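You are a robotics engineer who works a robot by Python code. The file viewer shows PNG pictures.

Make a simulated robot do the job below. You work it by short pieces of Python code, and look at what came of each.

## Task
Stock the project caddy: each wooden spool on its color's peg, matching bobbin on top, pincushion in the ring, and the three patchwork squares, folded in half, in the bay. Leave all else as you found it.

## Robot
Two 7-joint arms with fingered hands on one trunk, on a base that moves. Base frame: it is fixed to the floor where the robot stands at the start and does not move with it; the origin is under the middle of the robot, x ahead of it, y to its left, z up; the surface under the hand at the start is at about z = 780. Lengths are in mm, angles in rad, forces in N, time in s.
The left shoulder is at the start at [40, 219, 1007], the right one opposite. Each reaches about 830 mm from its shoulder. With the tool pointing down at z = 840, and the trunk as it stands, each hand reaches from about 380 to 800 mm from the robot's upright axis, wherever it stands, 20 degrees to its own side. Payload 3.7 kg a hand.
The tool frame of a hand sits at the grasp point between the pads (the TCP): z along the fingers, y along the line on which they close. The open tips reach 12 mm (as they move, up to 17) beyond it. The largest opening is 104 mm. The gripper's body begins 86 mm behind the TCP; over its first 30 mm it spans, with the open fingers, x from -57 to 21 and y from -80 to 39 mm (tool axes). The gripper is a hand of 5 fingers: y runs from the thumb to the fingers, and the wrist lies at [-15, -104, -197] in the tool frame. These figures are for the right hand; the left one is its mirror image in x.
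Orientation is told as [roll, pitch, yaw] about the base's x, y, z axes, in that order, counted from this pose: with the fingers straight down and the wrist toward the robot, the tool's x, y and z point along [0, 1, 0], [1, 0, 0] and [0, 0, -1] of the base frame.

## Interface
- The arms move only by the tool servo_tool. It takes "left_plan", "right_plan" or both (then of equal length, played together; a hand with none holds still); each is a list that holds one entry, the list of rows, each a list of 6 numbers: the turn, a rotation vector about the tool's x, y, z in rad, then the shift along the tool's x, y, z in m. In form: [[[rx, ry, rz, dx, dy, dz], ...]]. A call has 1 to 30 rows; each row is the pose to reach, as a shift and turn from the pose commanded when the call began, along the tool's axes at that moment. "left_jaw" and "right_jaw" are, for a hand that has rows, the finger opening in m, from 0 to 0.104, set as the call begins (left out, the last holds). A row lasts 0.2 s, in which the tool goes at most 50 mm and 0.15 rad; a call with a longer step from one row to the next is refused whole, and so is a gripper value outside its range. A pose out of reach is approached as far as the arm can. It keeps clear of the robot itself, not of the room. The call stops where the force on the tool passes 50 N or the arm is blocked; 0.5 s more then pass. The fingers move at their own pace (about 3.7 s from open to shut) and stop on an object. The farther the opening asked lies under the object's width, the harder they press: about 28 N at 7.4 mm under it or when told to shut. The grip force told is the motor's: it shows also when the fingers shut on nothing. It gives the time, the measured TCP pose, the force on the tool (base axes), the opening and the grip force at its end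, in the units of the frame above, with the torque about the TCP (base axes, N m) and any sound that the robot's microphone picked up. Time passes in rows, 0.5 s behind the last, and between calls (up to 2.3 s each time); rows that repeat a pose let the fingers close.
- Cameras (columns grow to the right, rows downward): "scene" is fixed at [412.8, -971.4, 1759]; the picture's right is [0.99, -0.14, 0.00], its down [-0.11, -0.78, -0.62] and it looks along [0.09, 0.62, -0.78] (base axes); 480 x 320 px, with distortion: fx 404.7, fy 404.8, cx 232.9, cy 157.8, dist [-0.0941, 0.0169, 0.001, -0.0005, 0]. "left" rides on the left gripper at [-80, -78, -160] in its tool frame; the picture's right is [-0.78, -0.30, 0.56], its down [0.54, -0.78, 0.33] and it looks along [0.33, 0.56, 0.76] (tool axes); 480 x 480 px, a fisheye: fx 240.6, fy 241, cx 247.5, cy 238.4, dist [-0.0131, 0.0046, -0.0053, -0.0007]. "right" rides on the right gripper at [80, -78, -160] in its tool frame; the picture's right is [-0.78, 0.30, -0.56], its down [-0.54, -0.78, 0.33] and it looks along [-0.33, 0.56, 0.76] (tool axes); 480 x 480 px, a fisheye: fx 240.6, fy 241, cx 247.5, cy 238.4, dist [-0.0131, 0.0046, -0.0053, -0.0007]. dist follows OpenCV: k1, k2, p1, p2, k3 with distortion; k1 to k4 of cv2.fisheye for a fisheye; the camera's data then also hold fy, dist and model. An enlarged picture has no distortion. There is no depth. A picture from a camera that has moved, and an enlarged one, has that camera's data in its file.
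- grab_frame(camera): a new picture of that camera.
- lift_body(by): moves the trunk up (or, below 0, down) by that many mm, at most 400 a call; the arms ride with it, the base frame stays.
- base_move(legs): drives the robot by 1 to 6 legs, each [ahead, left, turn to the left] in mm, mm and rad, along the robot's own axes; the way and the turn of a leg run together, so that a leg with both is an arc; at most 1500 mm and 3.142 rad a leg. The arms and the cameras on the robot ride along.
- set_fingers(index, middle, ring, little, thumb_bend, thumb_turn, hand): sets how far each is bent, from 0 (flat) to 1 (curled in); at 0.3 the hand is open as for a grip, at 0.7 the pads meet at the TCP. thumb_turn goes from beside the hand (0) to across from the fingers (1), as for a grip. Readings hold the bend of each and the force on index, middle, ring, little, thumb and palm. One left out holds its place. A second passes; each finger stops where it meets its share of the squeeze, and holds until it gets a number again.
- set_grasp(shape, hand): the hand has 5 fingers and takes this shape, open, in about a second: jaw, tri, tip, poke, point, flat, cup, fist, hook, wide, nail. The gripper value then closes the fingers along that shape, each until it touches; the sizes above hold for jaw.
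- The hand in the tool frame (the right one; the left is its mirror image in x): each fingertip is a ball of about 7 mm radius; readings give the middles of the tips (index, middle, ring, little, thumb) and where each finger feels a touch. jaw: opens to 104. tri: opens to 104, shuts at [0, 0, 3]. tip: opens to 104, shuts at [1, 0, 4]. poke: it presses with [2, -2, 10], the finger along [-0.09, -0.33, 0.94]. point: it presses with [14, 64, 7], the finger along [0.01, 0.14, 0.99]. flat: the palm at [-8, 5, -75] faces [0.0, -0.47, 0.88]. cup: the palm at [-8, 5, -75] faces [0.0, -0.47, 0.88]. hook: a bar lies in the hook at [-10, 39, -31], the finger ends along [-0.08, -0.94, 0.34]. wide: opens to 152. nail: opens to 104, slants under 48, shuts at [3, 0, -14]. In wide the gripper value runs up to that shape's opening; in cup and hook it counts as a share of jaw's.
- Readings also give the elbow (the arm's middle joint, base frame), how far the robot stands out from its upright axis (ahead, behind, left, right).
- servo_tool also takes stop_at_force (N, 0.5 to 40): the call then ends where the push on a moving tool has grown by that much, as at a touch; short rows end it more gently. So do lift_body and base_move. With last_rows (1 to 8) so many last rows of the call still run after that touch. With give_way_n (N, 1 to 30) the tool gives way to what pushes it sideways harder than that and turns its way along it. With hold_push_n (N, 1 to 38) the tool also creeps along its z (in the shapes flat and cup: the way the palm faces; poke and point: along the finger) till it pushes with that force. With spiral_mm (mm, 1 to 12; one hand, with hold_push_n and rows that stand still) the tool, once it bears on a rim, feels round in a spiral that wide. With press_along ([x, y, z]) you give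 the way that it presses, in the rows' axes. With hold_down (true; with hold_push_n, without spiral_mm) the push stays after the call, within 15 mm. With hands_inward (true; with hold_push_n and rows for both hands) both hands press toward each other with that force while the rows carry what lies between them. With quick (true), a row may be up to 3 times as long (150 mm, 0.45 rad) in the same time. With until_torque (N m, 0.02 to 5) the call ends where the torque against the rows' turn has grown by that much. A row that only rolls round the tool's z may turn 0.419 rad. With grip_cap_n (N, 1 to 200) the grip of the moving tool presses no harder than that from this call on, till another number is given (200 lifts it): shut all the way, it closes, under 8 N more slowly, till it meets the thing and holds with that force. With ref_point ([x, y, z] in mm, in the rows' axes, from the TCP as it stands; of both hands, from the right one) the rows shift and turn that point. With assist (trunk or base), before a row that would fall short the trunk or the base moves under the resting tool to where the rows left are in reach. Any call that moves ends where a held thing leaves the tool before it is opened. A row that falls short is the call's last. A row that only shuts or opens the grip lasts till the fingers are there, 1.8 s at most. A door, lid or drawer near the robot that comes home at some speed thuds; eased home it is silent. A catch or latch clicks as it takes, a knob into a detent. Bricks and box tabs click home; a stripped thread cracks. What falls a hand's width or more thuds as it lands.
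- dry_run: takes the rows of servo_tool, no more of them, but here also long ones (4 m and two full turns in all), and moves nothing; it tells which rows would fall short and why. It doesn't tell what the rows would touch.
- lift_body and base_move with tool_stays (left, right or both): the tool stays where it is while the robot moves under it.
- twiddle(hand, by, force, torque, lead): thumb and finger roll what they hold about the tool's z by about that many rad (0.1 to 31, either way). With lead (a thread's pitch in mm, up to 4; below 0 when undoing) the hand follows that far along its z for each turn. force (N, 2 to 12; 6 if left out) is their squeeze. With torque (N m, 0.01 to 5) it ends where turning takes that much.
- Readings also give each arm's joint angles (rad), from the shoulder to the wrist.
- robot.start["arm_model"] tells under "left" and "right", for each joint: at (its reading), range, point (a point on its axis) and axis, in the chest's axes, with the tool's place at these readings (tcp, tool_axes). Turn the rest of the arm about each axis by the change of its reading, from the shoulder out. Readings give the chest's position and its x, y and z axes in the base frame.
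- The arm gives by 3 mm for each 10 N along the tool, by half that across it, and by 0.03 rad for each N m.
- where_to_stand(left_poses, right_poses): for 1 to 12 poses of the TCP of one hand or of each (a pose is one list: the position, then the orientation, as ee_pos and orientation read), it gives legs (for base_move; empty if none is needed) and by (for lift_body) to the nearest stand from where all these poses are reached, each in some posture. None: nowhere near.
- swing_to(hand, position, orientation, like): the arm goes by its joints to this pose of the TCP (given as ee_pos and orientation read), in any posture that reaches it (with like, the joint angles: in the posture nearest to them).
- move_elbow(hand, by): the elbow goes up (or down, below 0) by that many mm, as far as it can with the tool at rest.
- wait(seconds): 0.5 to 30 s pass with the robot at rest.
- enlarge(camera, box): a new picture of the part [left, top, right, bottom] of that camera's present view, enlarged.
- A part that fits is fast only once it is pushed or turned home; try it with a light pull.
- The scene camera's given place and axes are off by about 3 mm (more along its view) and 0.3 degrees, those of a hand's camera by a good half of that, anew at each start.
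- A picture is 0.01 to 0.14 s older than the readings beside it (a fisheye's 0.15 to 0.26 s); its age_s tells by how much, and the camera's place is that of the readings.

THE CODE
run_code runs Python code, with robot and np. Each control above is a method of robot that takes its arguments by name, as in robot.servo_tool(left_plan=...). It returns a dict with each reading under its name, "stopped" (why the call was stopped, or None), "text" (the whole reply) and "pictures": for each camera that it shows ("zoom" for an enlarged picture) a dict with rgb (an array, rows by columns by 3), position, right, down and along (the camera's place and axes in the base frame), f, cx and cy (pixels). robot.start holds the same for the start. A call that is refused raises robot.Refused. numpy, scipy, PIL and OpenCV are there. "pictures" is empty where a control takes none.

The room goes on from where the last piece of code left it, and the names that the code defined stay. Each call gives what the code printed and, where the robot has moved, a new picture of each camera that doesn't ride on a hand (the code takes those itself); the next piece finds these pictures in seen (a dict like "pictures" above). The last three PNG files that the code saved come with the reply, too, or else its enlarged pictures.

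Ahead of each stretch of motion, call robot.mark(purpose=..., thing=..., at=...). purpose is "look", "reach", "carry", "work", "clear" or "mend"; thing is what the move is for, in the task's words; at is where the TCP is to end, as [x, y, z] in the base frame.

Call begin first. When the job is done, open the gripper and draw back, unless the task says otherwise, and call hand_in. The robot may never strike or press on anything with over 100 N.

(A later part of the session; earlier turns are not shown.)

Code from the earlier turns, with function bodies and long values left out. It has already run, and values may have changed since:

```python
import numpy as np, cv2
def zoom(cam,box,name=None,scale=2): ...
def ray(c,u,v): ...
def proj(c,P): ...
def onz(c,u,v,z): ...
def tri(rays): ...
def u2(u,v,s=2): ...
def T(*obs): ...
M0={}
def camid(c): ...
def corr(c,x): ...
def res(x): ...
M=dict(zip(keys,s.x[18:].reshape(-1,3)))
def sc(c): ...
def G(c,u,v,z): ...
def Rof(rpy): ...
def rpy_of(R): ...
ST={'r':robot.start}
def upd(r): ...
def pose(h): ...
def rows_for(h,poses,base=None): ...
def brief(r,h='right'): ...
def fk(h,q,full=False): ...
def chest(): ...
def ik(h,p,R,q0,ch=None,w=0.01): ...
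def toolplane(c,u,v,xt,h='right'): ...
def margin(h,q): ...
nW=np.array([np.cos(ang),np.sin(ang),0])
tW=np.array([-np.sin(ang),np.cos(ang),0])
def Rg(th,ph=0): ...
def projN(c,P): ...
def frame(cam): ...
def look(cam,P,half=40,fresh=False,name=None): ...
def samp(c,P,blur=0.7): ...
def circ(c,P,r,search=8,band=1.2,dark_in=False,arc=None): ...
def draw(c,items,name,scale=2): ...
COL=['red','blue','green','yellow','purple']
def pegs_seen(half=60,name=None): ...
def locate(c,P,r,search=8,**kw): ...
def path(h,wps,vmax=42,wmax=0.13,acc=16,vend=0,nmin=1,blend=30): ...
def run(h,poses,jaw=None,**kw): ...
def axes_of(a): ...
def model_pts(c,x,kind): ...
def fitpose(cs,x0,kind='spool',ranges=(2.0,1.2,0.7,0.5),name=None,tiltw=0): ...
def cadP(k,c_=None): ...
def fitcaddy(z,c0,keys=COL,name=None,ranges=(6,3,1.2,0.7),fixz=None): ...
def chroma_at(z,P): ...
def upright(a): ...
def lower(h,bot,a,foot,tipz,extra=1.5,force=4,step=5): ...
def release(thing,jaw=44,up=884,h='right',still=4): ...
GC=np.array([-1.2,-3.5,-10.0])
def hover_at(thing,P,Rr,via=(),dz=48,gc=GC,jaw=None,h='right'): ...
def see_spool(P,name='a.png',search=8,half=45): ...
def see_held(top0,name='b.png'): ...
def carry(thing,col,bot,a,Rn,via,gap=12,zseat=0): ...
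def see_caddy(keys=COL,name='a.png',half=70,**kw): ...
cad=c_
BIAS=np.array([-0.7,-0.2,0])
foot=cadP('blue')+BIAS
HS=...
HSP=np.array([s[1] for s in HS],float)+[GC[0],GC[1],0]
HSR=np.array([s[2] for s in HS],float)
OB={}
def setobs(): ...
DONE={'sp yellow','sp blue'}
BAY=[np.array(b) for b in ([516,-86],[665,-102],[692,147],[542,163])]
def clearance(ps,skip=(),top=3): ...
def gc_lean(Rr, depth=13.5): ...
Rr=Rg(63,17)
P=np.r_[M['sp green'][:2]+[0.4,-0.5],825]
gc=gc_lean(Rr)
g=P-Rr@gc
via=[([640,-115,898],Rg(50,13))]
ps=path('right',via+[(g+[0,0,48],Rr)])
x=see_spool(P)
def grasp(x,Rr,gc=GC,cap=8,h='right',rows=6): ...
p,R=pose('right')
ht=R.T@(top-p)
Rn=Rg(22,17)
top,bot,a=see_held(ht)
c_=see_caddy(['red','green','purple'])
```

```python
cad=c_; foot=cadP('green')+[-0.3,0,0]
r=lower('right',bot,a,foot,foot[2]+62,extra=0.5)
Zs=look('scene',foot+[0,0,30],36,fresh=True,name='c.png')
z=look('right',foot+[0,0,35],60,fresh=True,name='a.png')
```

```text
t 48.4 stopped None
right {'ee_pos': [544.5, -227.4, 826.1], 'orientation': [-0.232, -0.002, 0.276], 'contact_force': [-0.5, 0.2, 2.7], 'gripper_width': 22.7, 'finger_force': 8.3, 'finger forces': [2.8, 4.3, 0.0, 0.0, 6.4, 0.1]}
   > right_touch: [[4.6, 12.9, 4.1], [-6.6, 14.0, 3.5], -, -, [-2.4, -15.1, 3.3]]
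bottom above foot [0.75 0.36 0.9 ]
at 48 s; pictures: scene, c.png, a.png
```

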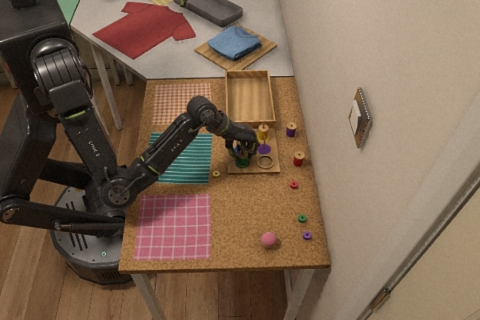

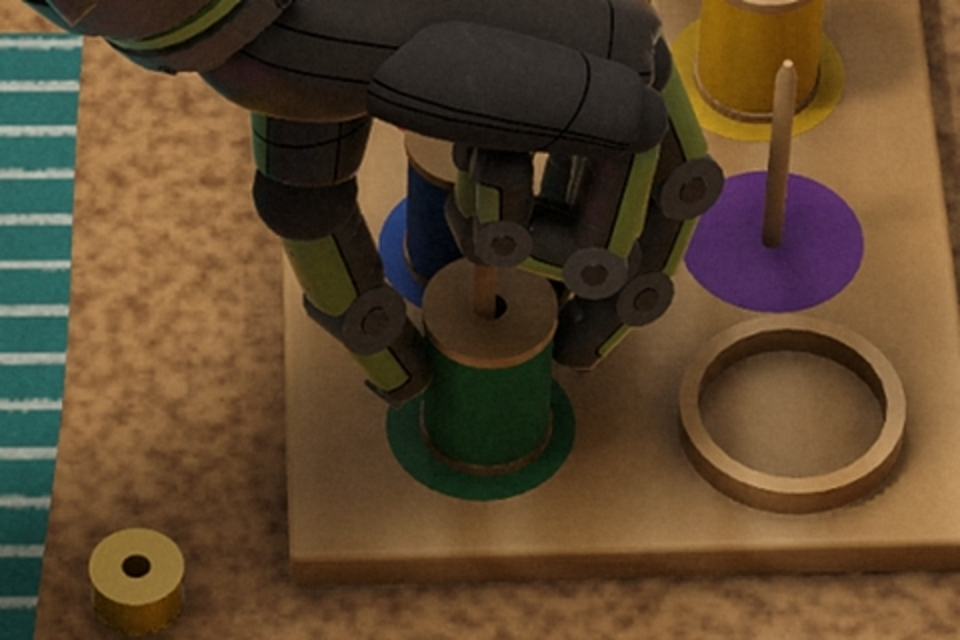

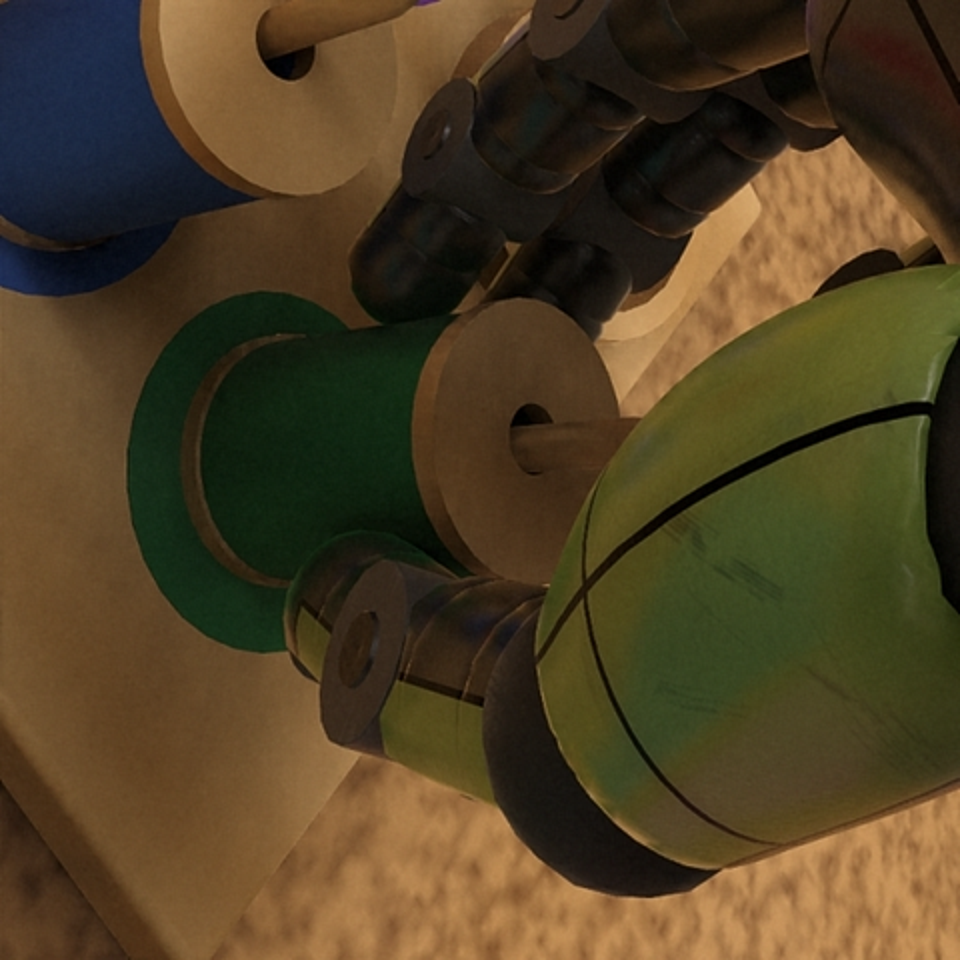

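```python
release('green spool'); DONE.add('sp green'); setobs()
Rr=Rg(60,15); P=np.r_[M['sp purple'][:2]+[0.6,-2],825.5]; gc=gc_lean(Rr); g=P-Rr@gc
via=[([640,-172,898],Rg(48,15))]
ps=path('right',via+[(g+[0,0,48],Rr)]); print(clearance(ps,top=4))
assert clearance(ps)[0][0]>5
r=hover_at('purple spool',P,Rr,via=via,gc=gc)
x=see_spool(P); assert np.linalg.norm(x[:3]-P)<5
grasp(x,Rr,gc)
top,bot,a=see_held(gc,name='c.png'); p,R=pose('right'); ht=R.T@(top-p)
assert np.linalg.norm(ht-gc)<5 and a[2]>0.99
Rn=Rg(20,15)
carry('purple spool','purple',bot,a,Rn,[(p+[-4,0,62],Rr),([680,-150,912],Rg(42,15))])
top,bot,a=see_held(ht); c_=see_caddy(['red','purple','yellow','green'])
print('tip - bottom',cadP('purple',c_)+[0,0,62]-bot)
Zs=look('scene',cadP('purple')+[0,0,60],36,fresh=True,name='c.png')
```

```text
t 51.3 stopped None
right {'ee_pos': [544.0, -227.3, 882.6], 'orientation': [-0.232, 0.0, 0.276], 'contact_force': [-0.1, 0.2, 0.2], 'gripper_width': 44.0, 'finger_force': 0.0, 'finger forces': [0.1, 0.0, 0.0, 0.1, 0.0, 0.1]}
[(8.6, 'wall', 'lit PIP'), (20.5, 'peg green', 'th tip'), (21.8, 'peg purple', 'idx tip'), (27.3, 'sp purple', 'idx tip')]
t 53.3 stopped None
right {'ee_pos': [717.4, -126.3, 863.2], 'orientation': [-0.265, 0.007, 0.944], 'contact_force': [-0.1, -0.1, -0.2], 'gripper_width': 44.0, 'finger_force': 0.1, 'finger forces': [0.0, 0.0, 0.1, 0.1, 0.0, 0.0]}
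[358.0, -272.0, 969.8]
spool top [ 715.74 -130.73  825.69] tilt [-0.35 -0.42] fit 0.21
t 54.8 stopped None
right {'ee_pos': [715.8, -126.5, 814.8], 'orientation': [-0.258, -0.002, 0.944], 'contact_force': [0.1, 0.3, 0.1], 'gripper_width': 44.0, 'finger_force': 0.1, 'finger forces': [0.0, 0.0, 0.0, 0.1, 0.0, 0.0]}
t 56.4 stopped None
right {'ee_pos': [716.6, -126.0, 815.2], 'orientation': [-0.258, -0.002, 0.936], 'contact_force': [0.1, 0.1, 0.3], 'gripper_width': 21.3, 'finger_force': 7.9, 'finger forces': [3.0, 3.4, 0.1, 0.0, 6.6, 0.1]}
   > right_touch: [[6.0, 11.9, 5.8], [-8.6, 13.3, 3.9], -, -, [0.0, -13.9, 3.0]]
held top(tool) [-5.2  -4.21 -9.67] tilt [-0.17 -0.12] fit 0.31
t 58.8 stopped None
right {'ee_pos': [620.6, -183.5, 898.4], 'orientation': [-0.263, -0.003, 0.243], 'contact_force': [0.3, 0.1, -0.2], 'gripper_width': 20.7, 'finger_force': 8.3, 'finger forces': [3.4, 4.5, 0.1, 0.0, 7.9, 0.1]}
   > right_touch: [[6.2, 11.4, 4.9], [-8.6, 14.3, 3.6], -, -, [0.0, -13.5, 3.2]]
[303.8, -303.1, 927.8]
held top(tool) [-5.77 -2.86 -9.72] tilt [-0.18 -1.05] fit 0.35
caddy [ 553.68 -128.11  793.66] -6.13 0.11 {'red': 71, 'purple': 56, 'yellow': 44, 'green': 39}
tip - bottom [ -0.92  -0.9  -12.23]
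at 59 s; pictures: scene, b.png, a.png, c.png
```

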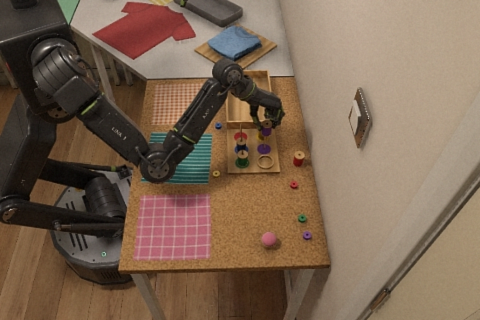

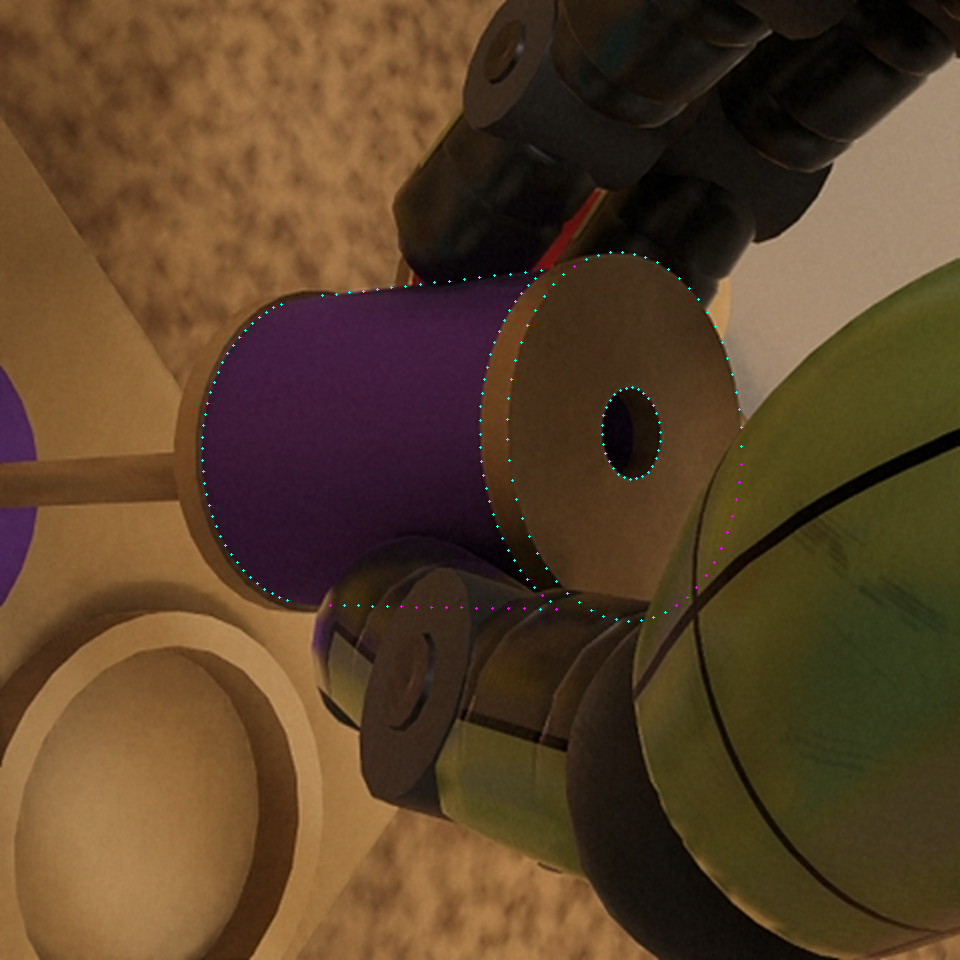

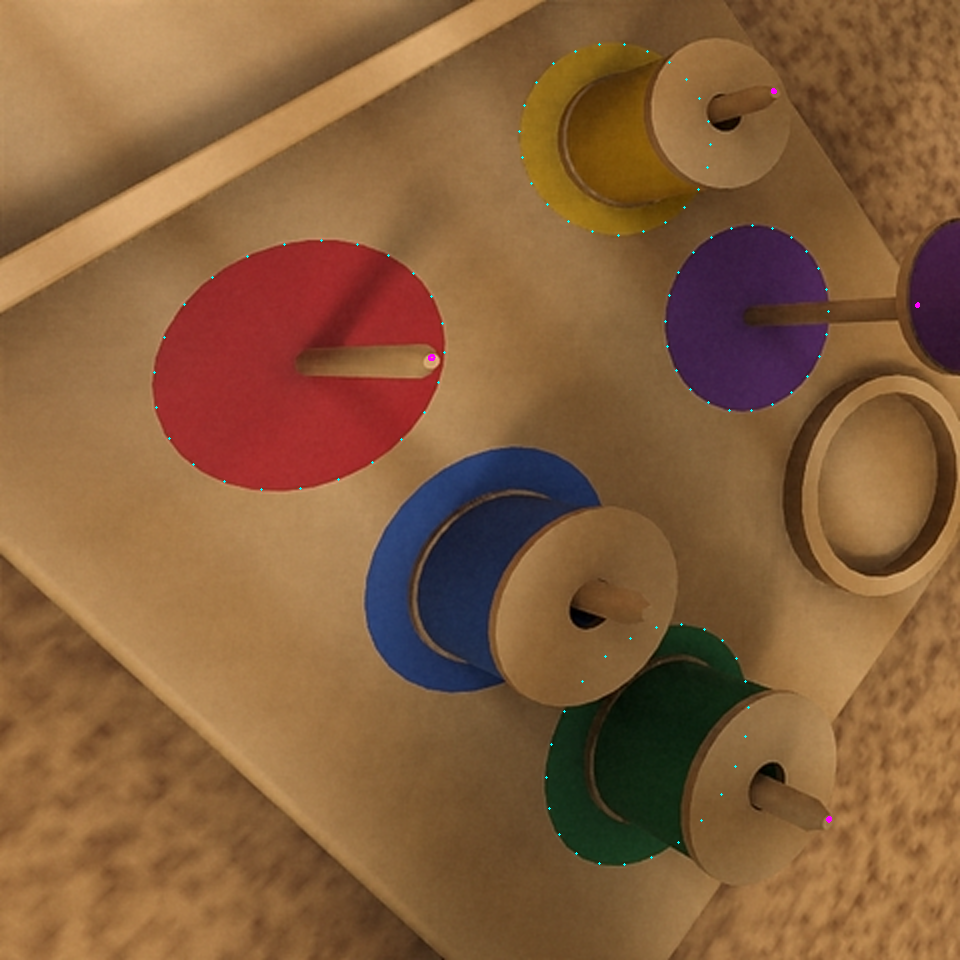

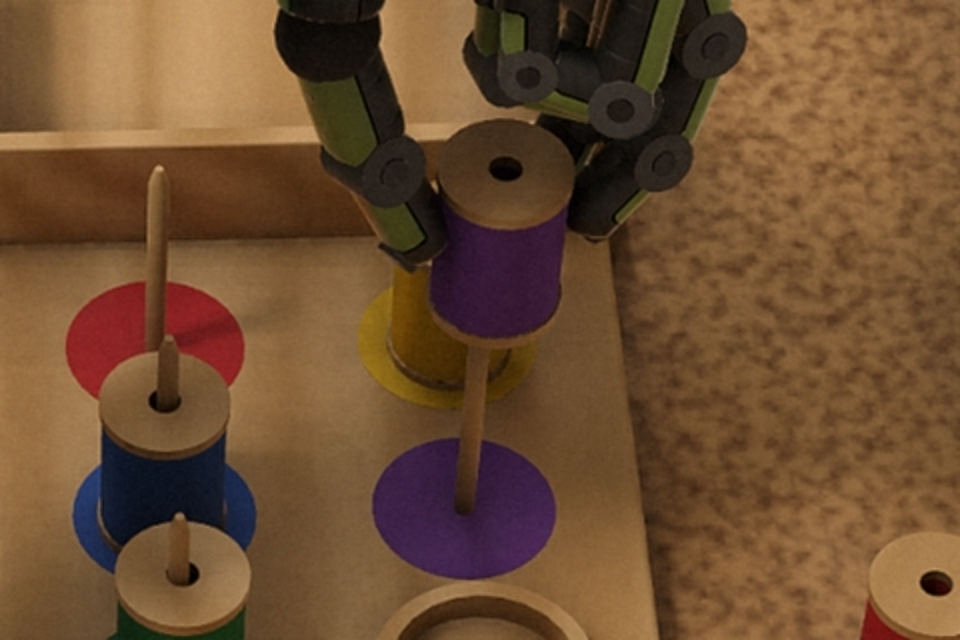

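```python
cad=c_; foot=cadP('purple')+[-0.9,-0.1,0]
r=lower('right',bot,a,foot,foot[2]+62,extra=0.5)
Zs=look('scene',foot+[0,0,30],36,fresh=True,name='c.png')
DONE.add('sp purple'); setobs()
for th in(-25,-15,-8,0,10):
    Rr=Rg(th,21); g=cadP('red')+[0,0,41.5]-Rr@gc_lean(Rr); print('   place',th,clearance([(g,Rr),(g+[0,0,15],Rr),(g+[0,0,30],Rr)],skip=['peg red'],top=3))
for th,ph in((75,21),(80,21),(72,24)):
    Rr=Rg(th,ph); g=np.r_[M['sp red'][:2],825]-Rr@gc_lean(Rr); print(th,ph,clearance([(g,Rr),(g+[0,0,30],Rr)],skip=['sp red'],top=3))
```

```text
t 63.0 stopped stopped in row 17 (right hand): the force on the tool changed by as much as was asked; the commanded pose now lies on the row's line, as far along as the tool got
right {'ee_pos': [619.2, -184.6, 826.1], 'orientation': [-0.278, 0.005, 0.243], 'contact_force': [-0.2, -0.1, 2.0], 'gripper_width': 20.2, 'finger_force': 8.4, 'finger forces': [3.3, 4.9, 0.0, 0.0, 8.1, 0.0]}
   > right_touch: [[7.5, 11.0, 5.4], [-8.2, 13.3, 4.7], -, -, [-0.9, -14.2, 3.0]]
bottom above foot [ 0.29 -0.61  1.99]
   place -25 [(5.3, 'sp yellow', 'idx DIP'), (6.7, 'bay0', 'th IP'), (8.4, 'peg yellow', 'idx PIP')]
   place -15 [(5.7, 'peg yellow', 'mid PIP'), (5.8, 'sp yellow', 'idx DIP'), (10.6, 'bay0', 'th IP')]
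   place -8 [(3.0, 'peg yellow', 'mid PIP'), (3.8, 'sp yellow', 'mid DIP'), (14.1, 'bay0', 'th IP')]
   place 0 [(1.4, 'sp yellow', 'mid DIP'), (3.6, 'peg yellow', 'mid PIP'), (10.1, 'bay0', 'idx DIP')]
   place 10 [(1.4, 'sp yellow', 'mid DIP'), (4.0, 'bay0', 'idx DIP'), (9.1, 'peg yellow', 'mid PIP')]
75 21 [(7.6, 'wall', 'lit PIP'), (16.2, 'table', 'idx tip'), (41.6, 'bob red', 'th IP')]
80 21 [(8.8, 'wall', 'lit PIP'), (16.2, 'table', 'idx tip'), (40.9, 'bob red', 'th IP')]
72 24 [(9.6, 'wall', 'lit PIP'), (15.7, 'table', 'idx tip'), (42.1, 'bob red', 'th IP')]
at 63 s; pictures: scene, c.png
```

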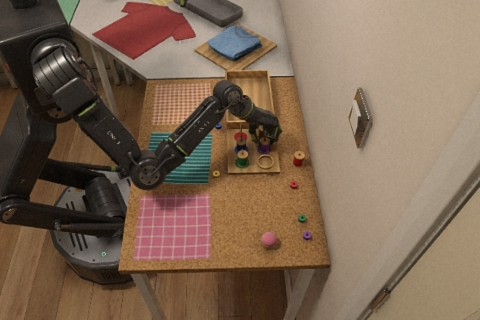

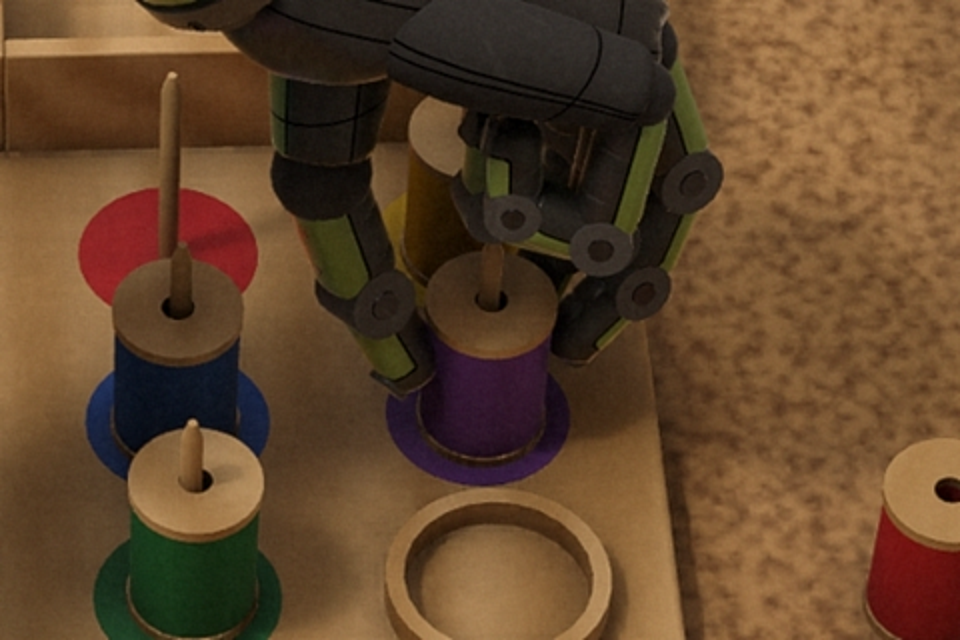

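```python
release('purple spool')
Rr=Rg(76,22); P=np.r_[M['sp red'][:2]+[0,-1.5],825.5]; gc=gc_lean(Rr,12.5); g=P-Rr@gc
via=[([668,-220,892],Rg(62,20))]
ps=path('right',via+[(g+[0,0,48],Rr)]); print(clearance(ps,top=4))
assert clearance(ps)[0][0]>5
r=hover_at('red spool',P,Rr,via=via,gc=gc)
x=see_spool(P); assert np.linalg.norm(x[:3]-P)<5
Zk=look('scene',P+[0,0,70],45,fresh=True,name='b.png')
print(clearance([(x[:3]-Rr@gc,Rr)],skip=['sp red'],top=4))
```

```text
t 65.9 stopped None
right {'ee_pos': [618.4, -183.5, 883.7], 'orientation': [-0.279, 0.005, 0.243], 'contact_force': [0.0, 0.2, -0.1], 'gripper_width': 42.8, 'finger_force': 0.0, 'finger forces': [0.1, 0.0, 0.0, 0.0, 0.0, 0.0]}
[(8.6, 'wall', 'lit PIP'), (27.1, 'peg purple', 'th tip'), (27.2, 'sp red', 'idx tip'), (37.7, 'sp purple', 'idx tip')]
t 68.6 stopped None
right {'ee_pos': [710.3, -244.6, 863.8], 'orientation': [-0.382, 0.0, 1.22], 'contact_force': [0.2, 0.4, -0.3], 'gripper_width': 42.8, 'finger_force': 0.0, 'finger forces': [0.0, 0.1, 0.0, 0.1, 0.0, 0.0]}
[332.1, -345.1, 984.0]
spool top [ 711.74 -250.96  825.89] tilt [-0.04 -0.17] fit 0.17
[(8.4, 'wall', 'lit PIP'), (17.9, 'table', 'idx tip'), (40.5, 'bob red', 'th IP'), (59.0, 'peg purple', 'idx MCP')]
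at 69 s; pictures: scene, a.png, b.png
```

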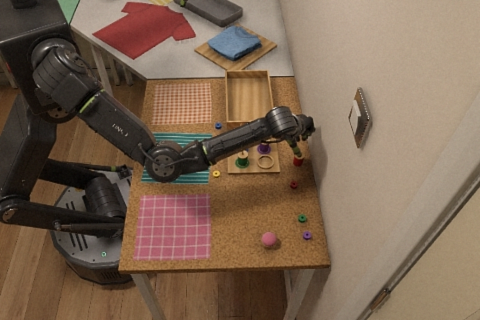

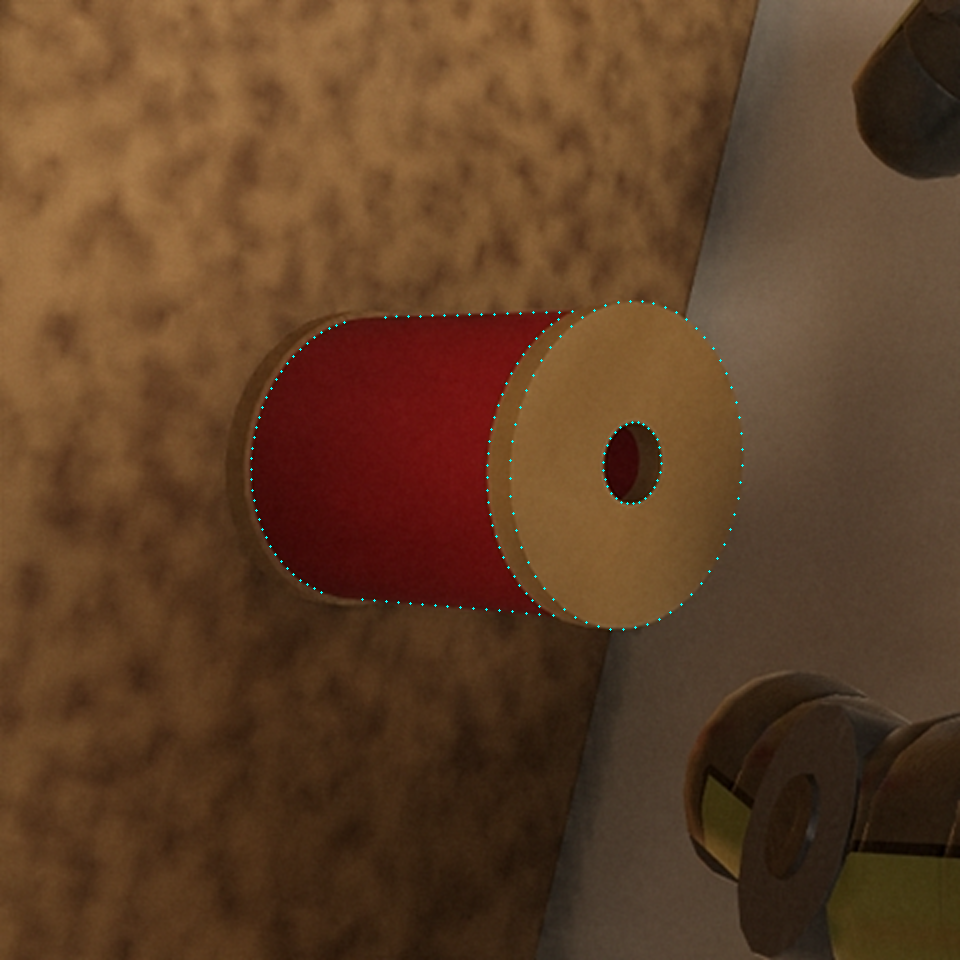

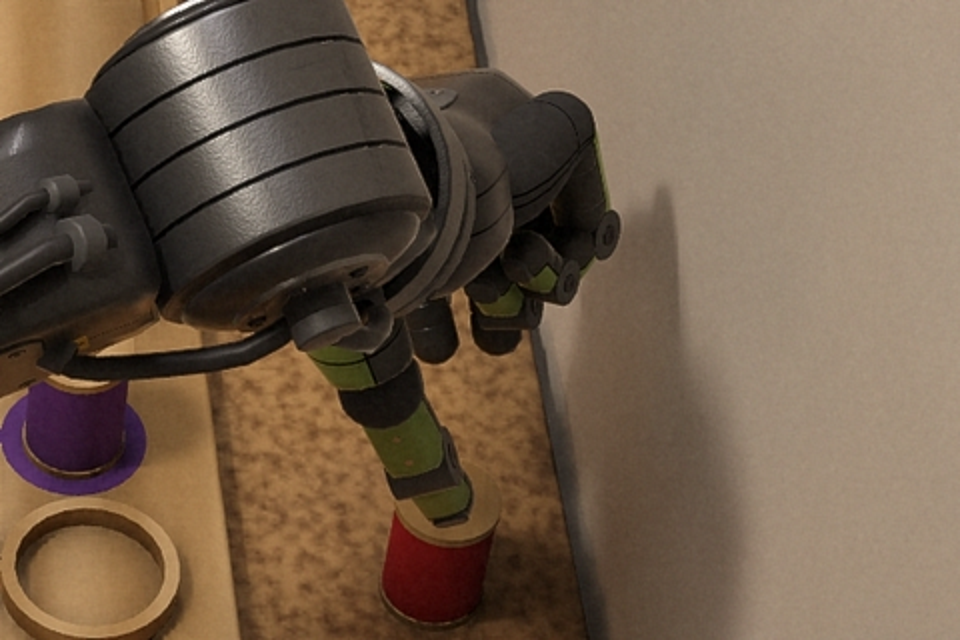

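```python
grasp(x,Rr,gc)
top,bot,a=see_held(gc,name='c.png'); p,R=pose('right'); ht=R.T@(top-p)
assert np.linalg.norm(ht-gc)<5 and a[2]>0.99
Rn=Rg(-20,21)
via=[(p+[-8,0,62],Rr),([672,-222,914],Rg(55,22))]
print(clearance(path('right',via+[(cadP('red')+[0,0,106],Rn)]),skip=['sp red']))
carry('red spool','red',bot,a,Rn,via)
top,bot,a=see_held(ht); c_=see_caddy(['red','purple','yellow','green'],half=55)
print('tip - bottom',cadP('red',c_)+[0,0,62]-bot)
Zs=look('scene',cadP('red')+[0,0,60],36,fresh=True,name='c.png')
```

```text
t 70.1 stopped None
right {'ee_pos': [710.7, -247.8, 816.0], 'orientation': [-0.382, -0.001, 1.219], 'contact_force': [0.1, 0.3, -0.3], 'gripper_width': 42.8, 'finger_force': 0.1, 'finger forces': [0.0, 0.0, 0.0, 0.1, 0.0, 0.1]}
t 71.7 stopped None
right {'ee_pos': [711.6, -246.5, 816.4], 'orientation': [-0.391, 0.007, 1.219], 'contact_force': [0.2, 0.1, -0.2], 'gripper_width': 24.4, 'finger_force': 5.4, 'finger forces': [1.6, 3.0, 0.0, 0.0, 4.7, 0.0]}
   > right_touch: [[6.3, 11.9, 5.5], [-8.3, 14.7, 2.5], -, -, [0.3, -13.4, 2.6]]
held top(tool) [-6.04 -2.29 -8.06] tilt [-1.39  1.33] fit 0.26
[(9.6, 'wall', 'lit PIP'), (32.8, 'table', 'idx tip'), (35.7, 'peg yellow', 'idx tip')]
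t 75.9 stopped None
right {'ee_pos': [556.0, -126.9, 899.9], 'orientation': [-0.367, -0.002, -0.452], 'contact_force': [0.1, 0.1, 0.0], 'gripper_width': 23.2, 'finger_force': 5.6, 'finger forces': [1.3, 3.9, 0.1, 0.1, 4.7, 0.1]}
   > right_touch: [[5.8, 12.1, 4.4], [-8.0, 14.8, 3.1], -, -, [-1.6, -12.6, 2.6]]
[284.9, -126.1, 897.1]
held top(tool) [-7.06 -1.09 -8.14] tilt [1.9  0.61] fit 0.3
caddy [ 554.82 -127.1   793.95] -6.24 0.1 {'red': 49, 'purple': 36, 'yellow': 30, 'green': 3}
tip - bottom [  2.8    3.05 -12.7 ]
at 76 s; pictures: scene, b.png, a.png, c.png
```

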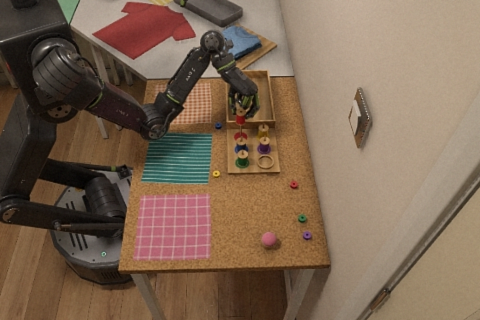

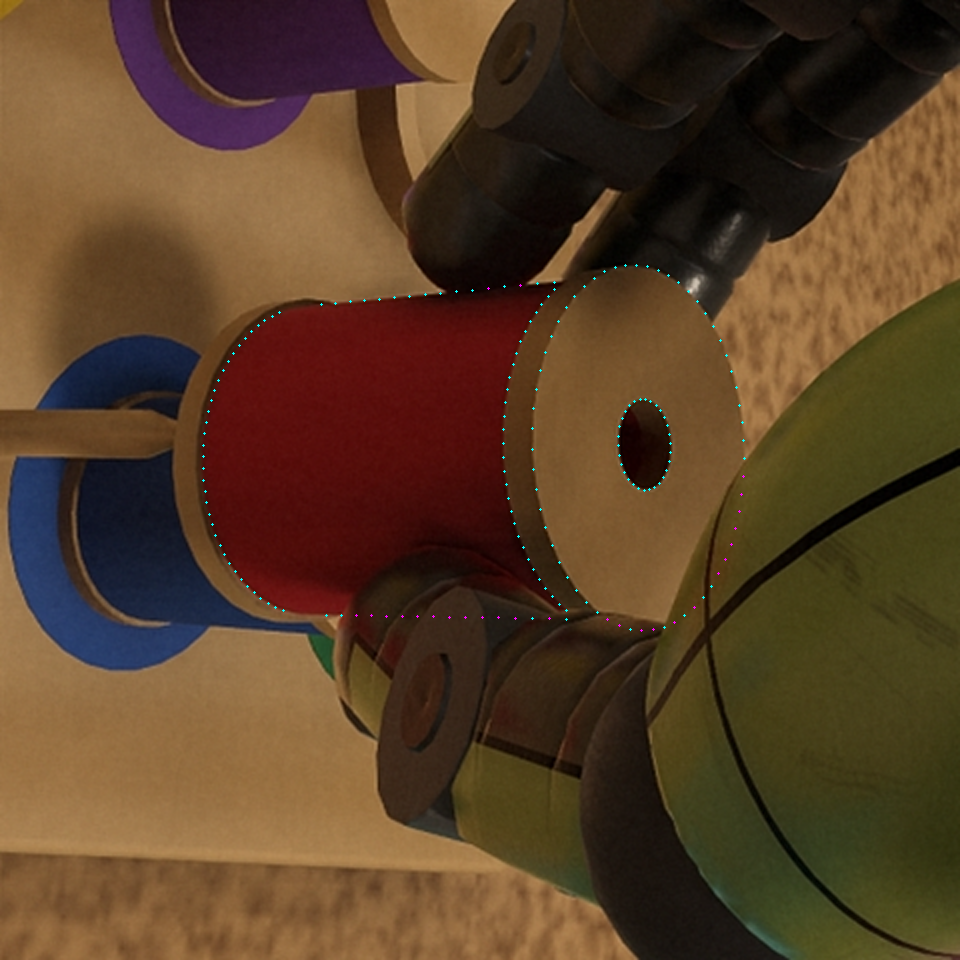

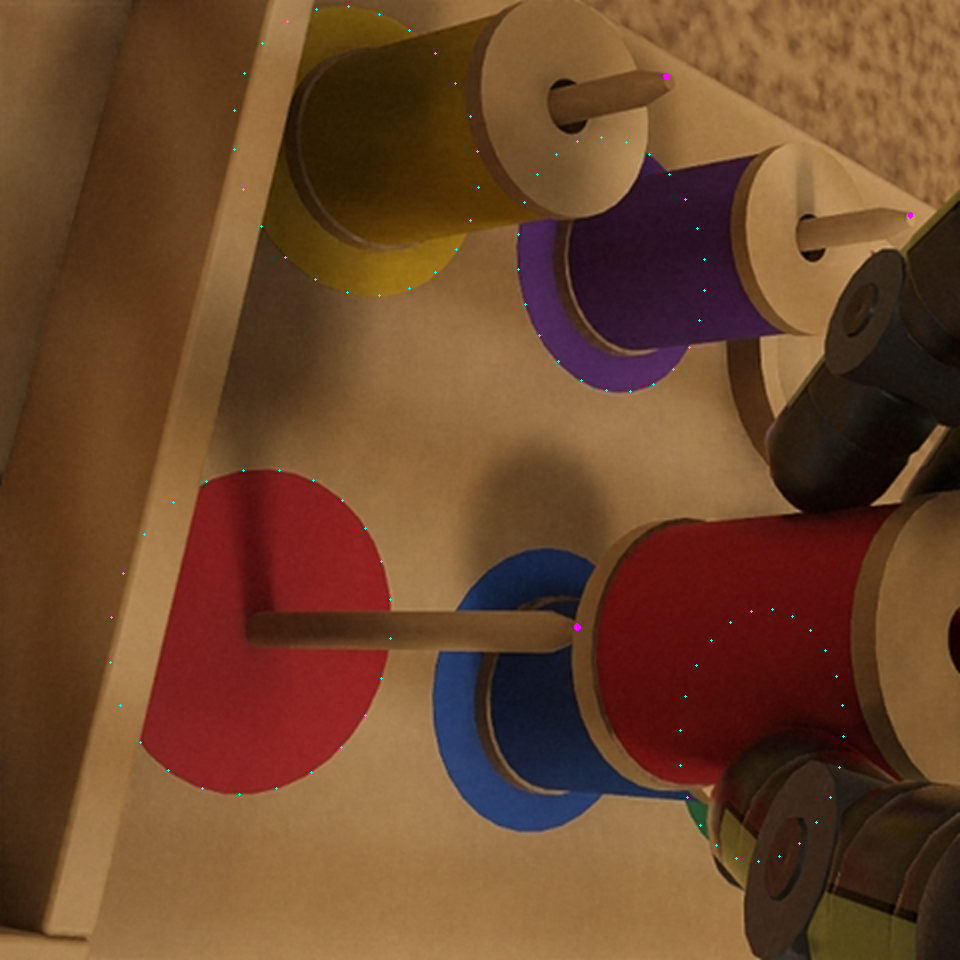

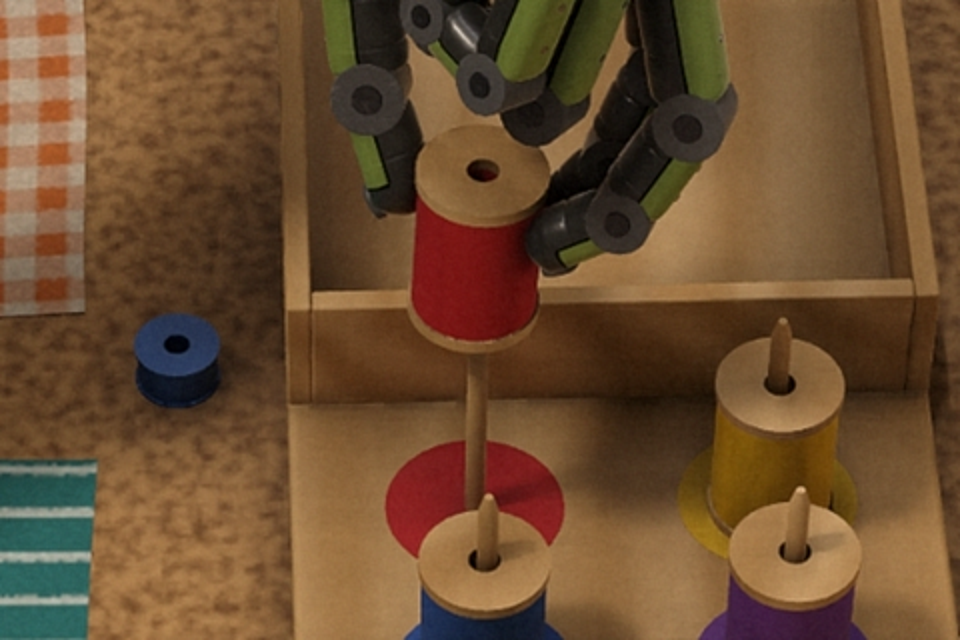

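```python
foot=cadP('red',c_)+[-1.1,-0.2,0]
r=lower('right',bot,a,foot,foot[2]+62,extra=0)
Zs=look('scene',foot+[0,0,30],36,fresh=True,name='c.png')
z=look('right',foot+[0,0,35],60,fresh=True,name='a.png')
DONE.add('sp red'); setobs(); print(clearance([pose('right')],skip=['peg red','sp red']))
```

```text
t 79.8 stopped None
right {'ee_pos': [557.4, -124.1, 826.2], 'orientation': [-0.341, -0.028, -0.452], 'contact_force': [0.1, 0.0, 2.7], 'gripper_width': 23.8, 'finger_force': 7.4, 'finger forces': [1.5, 4.2, 0.0, 0.0, 5.3, 0.1]}
   > right_touch: [[6.4, 11.7, 4.6], [-8.9, 14.6, 4.7], -, -, [-1.3, -13.3, 3.3]]
bottom above foot [0.79 0.32 0.84]
[(6.6, 'sp yellow', 'idx DIP'), (7.2, 'bay0', 'th IP'), (7.9, 'bay3', 'th IP')]
at 80 s; pictures: scene, c.png, a.png
```

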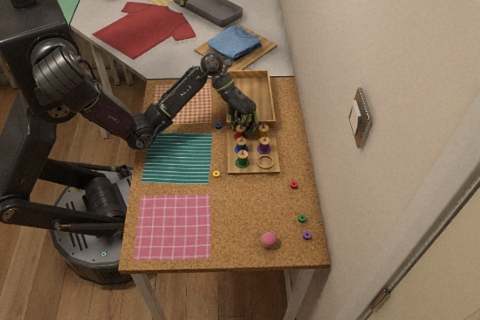

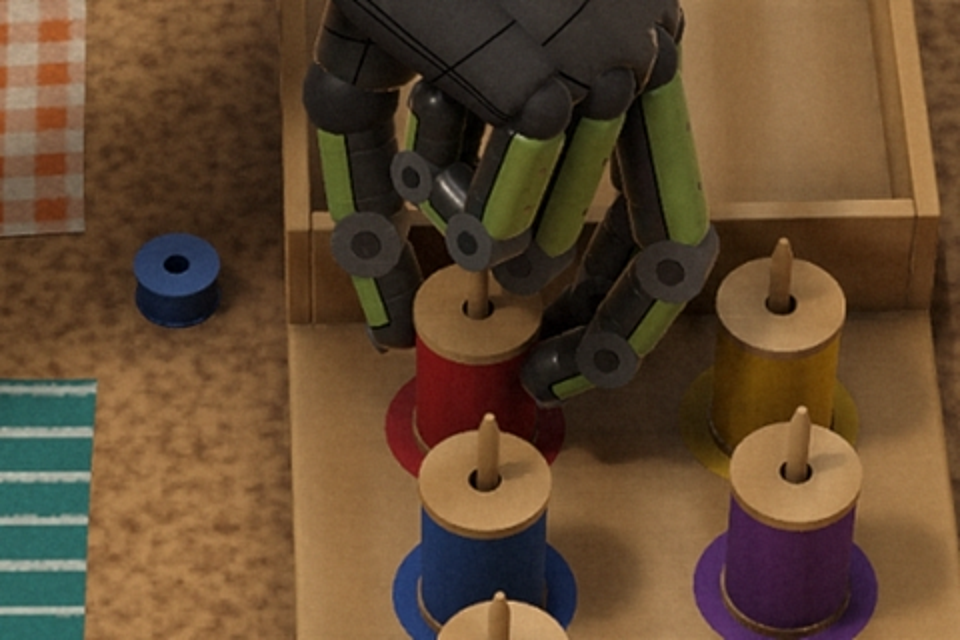

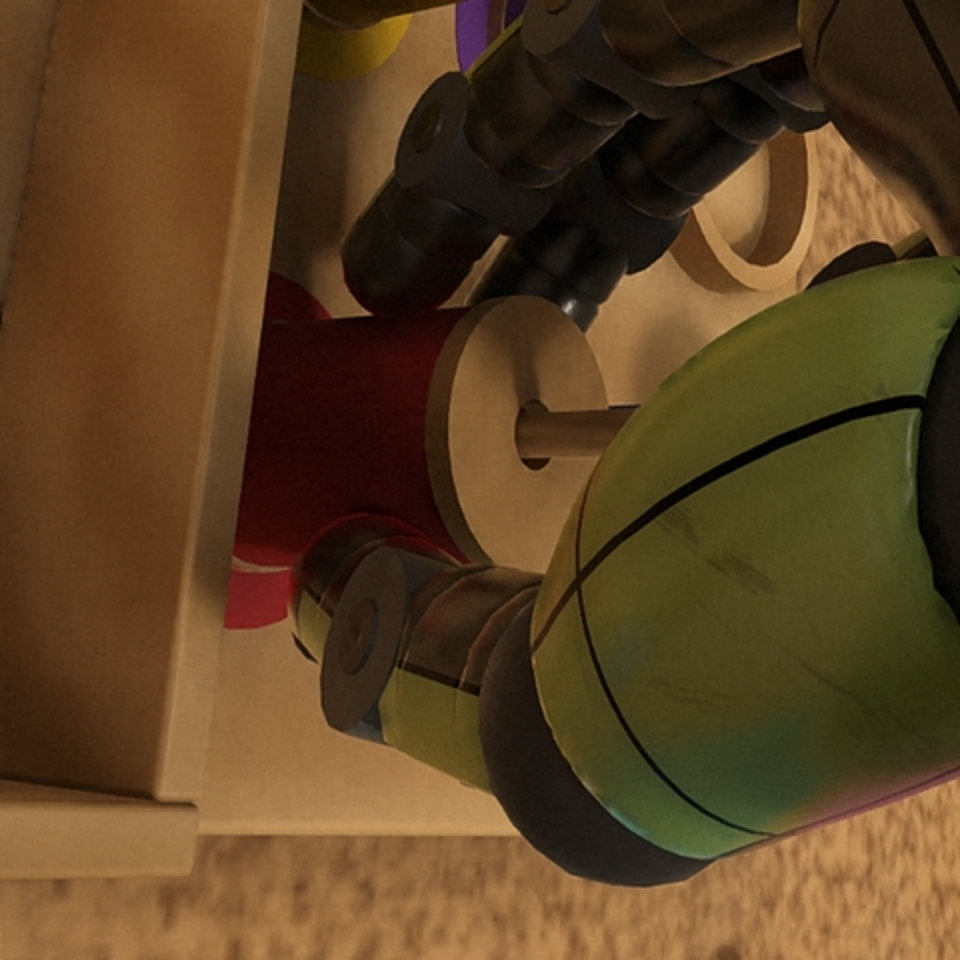

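```python
release('red spool',jaw=37,still=3)
HSP44=HSP.copy()
def sethand(op):
    global HSP
    HSP=HSP44.copy(); d=(44-op)/2
    for i,s in enumerate(HS):
        k={'idx tip':-1,'mid tip':-1,'idx DIP':-.85,'mid DIP':-.85,'idx PIP':-.45,'mid PIP':-.45,'th tip':1,'th IP':.7,'th MP':.3}.get(s[0],0); HSP[i,1]+=k*d
sethand(32)
# the bay, in the hand camera's frame, from the caddy's pose
def tocad(P):
    d=np.array(P)[:2]-M['pegbase red'][:2]; return np.array([d@nW[:2],d@tW[:2]])
print([tocad(p) for p in([545.3,159.8],[688.4,143.6],[662.4,-99.5],[519,-83.5],M['bay near-left top'],M['bay near-right top'],M['ring'])])
q0=np.array(ST['r']['right_joint angles'])
for k in COL:
    print(k)
    for th in range(-110,111,15):
        out=[]
        for ph in(-6,0,6):
            Rr=Rg(th,ph); g=np.r_[M['bob '+k][:2],795]-Rr@np.array([GC[0],GC[1],1.])
            c=[v for v in clearance([(g,Rr),(g+[0,0,15],Rr),(g+[0,0,30],Rr)],skip=['bob '+k],top=3) if v[1]!='table'][0]; out.append(c)
        b=max(out); 
        if b[0]>2 and (k in('blue','purple','green') or abs(th)<40):
            qq,e,er=ik('right',g,Rg(th),np.array([0.5,0.6,0.1,1.5,0.4,-1.4,-th/57])); print('  ',th,out,round(e,1),round(margin('right',qq).min(),2))
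```

```text
t 82.3 stopped None
right {'ee_pos': [557.1, -124.6, 883.2], 'orientation': [-0.341, -0.028, -0.452], 'contact_force': [0.2, 0.4, -0.1], 'gripper_width': 38.9, 'finger_force': 0.1, 'finger forces': [0.1, 0.1, 0.0, 0.1, 0.1, 0.1]}
[array([-37.9 , 284.76]), array([106.11, 283.86]), array([106.09,  39.37]), array([-38.19,  40.05]), array([-43.89,  34.76]), array([111.68,  34.73]), array([  70.11, -107.04])]
red
   -35 [(20.2, 'wall', 'idx PIP'), (18.0, 'wall', 'idx PIP'), (15.9, 'wall', 'idx PIP')] 0.0 0.61
   -20 [(12.8, 'wall', 'mid PIP'), (11.5, 'wall', 'mid PIP'), (10.2, 'wall', 'mid PIP')] 0.0 0.71
   -5 [(6.4, 'wall', 'mid PIP'), (6.0, 'wall', 'mid PIP'), (5.7, 'wall', 'mid PIP')] 0.0 0.78
   10 [(3.4, 'wall', 'mid PIP'), (4.0, 'wall', 'mid PIP'), (4.7, 'wall', 'mid PIP')] 0.0 0.79
   25 [(4.0, 'wall', 'mid PIP'), (5.6, 'wall', 'mid PIP'), (7.2, 'wall', 'mid PIP')] 0.0 0.75
blue
   -110 [(4.8, 'bay3', 'th IP'), (2.7, 'bay3', 'th IP'), (0.7, 'bay3', 'th IP')] 24.3 0.01
   -95 [(13.0, 'bay0', 'idx tip'), (11.9, 'bay3', 'th IP'), (9.7, 'bay3', 'th IP')] 9.8 0.01
   -80 [(5.5, 'bay0', 'idx DIP'), (4.5, 'bay0', 'idx DIP'), (3.3, 'bay0', 'idx PIP')] 0.0 0.01
green
   -50 [(3.2, 'bob purple', 'mid DIP'), (4.5, 'bob purple', 'mid DIP'), (5.9, 'bob purple', 'mid DIP')] 0.0 0.67
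   -35 [(11.3, 'bob purple', 'mid DIP'), (9.5, 'wall', 'idx PIP'), (7.4, 'wall', 'idx PIP')] 0.0 0.78
   -20 [(4.3, 'wall', 'mid PIP'), (3.0, 'wall', 'mid PIP'), (1.7, 'wall', 'mid PIP')] 0.0 0.86
   40 [(-1.4, 'wall', 'lit MCP'), (2.1, 'wall', 'mid PIP'), (4.6, 'wall', 'mid PIP')] 0.0 0.41
   55 [(-7.1, 'wall', 'lit MCP'), (-1.2, 'wall', 'lit MCP'), (5.2, 'wall', 'lit MCP')] 8.4 0.1
   70 [(-9.1, 'wall', 'lit MCP'), (-2.2, 'wall', 'lit MCP'), (5.1, 'wall', 'lit MCP')] 19.8 0.1
   85 [(-21.6, 'wall', 'wrist'), (-1.1, 'wall', 'wrist'), (8.0, 'wall', 'lit MCP')] 30.3 0.1
yellow
   -35 [(40.7, 'sp green', 'idx PIP'), (36.9, 'sp green', 'idx PIP'), (33.2, 'sp green', 'idx PIP')] 0.0 0.24
   -20 [(31.5, 'sp green', 'idx PIP'), (28.0, 'sp green', 'idx PIP'), (24.7, 'sp green', 'idx PIP')] 0.0 0.26
   -5 [(24.6, 'sp green', 'idx PIP'), (22.0, 'sp green', 'idx PIP'), (19.7, 'sp green', 'idx PIP')] 0.0 0.26
   10 [(21.4, 'sp green', 'idx PIP'), (19.4, 'sp green', 'mid PIP'), (16.8, 'sp green', 'mid PIP')] 0.0 0.29
   25 [(11.6, 'sp green', 'mid PIP'), (10.4, 'sp green', 'mid PIP'), (9.6, 'sp green', 'mid PIP')] 0.0 0.35
purple
   -50 [(10.7, 'wall', 'idx PIP'), (7.8, 'wall', 'idx PIP'), (1.9, 'wall', 'cam')] 0.0 0.79
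   -35 [(5.5, 'wall', 'idx PIP'), (3.3, 'wall', 'idx PIP'), (1.2, 'wall', 'idx PIP')] 0.0 0.89
at 82 s; pictures: scene
```

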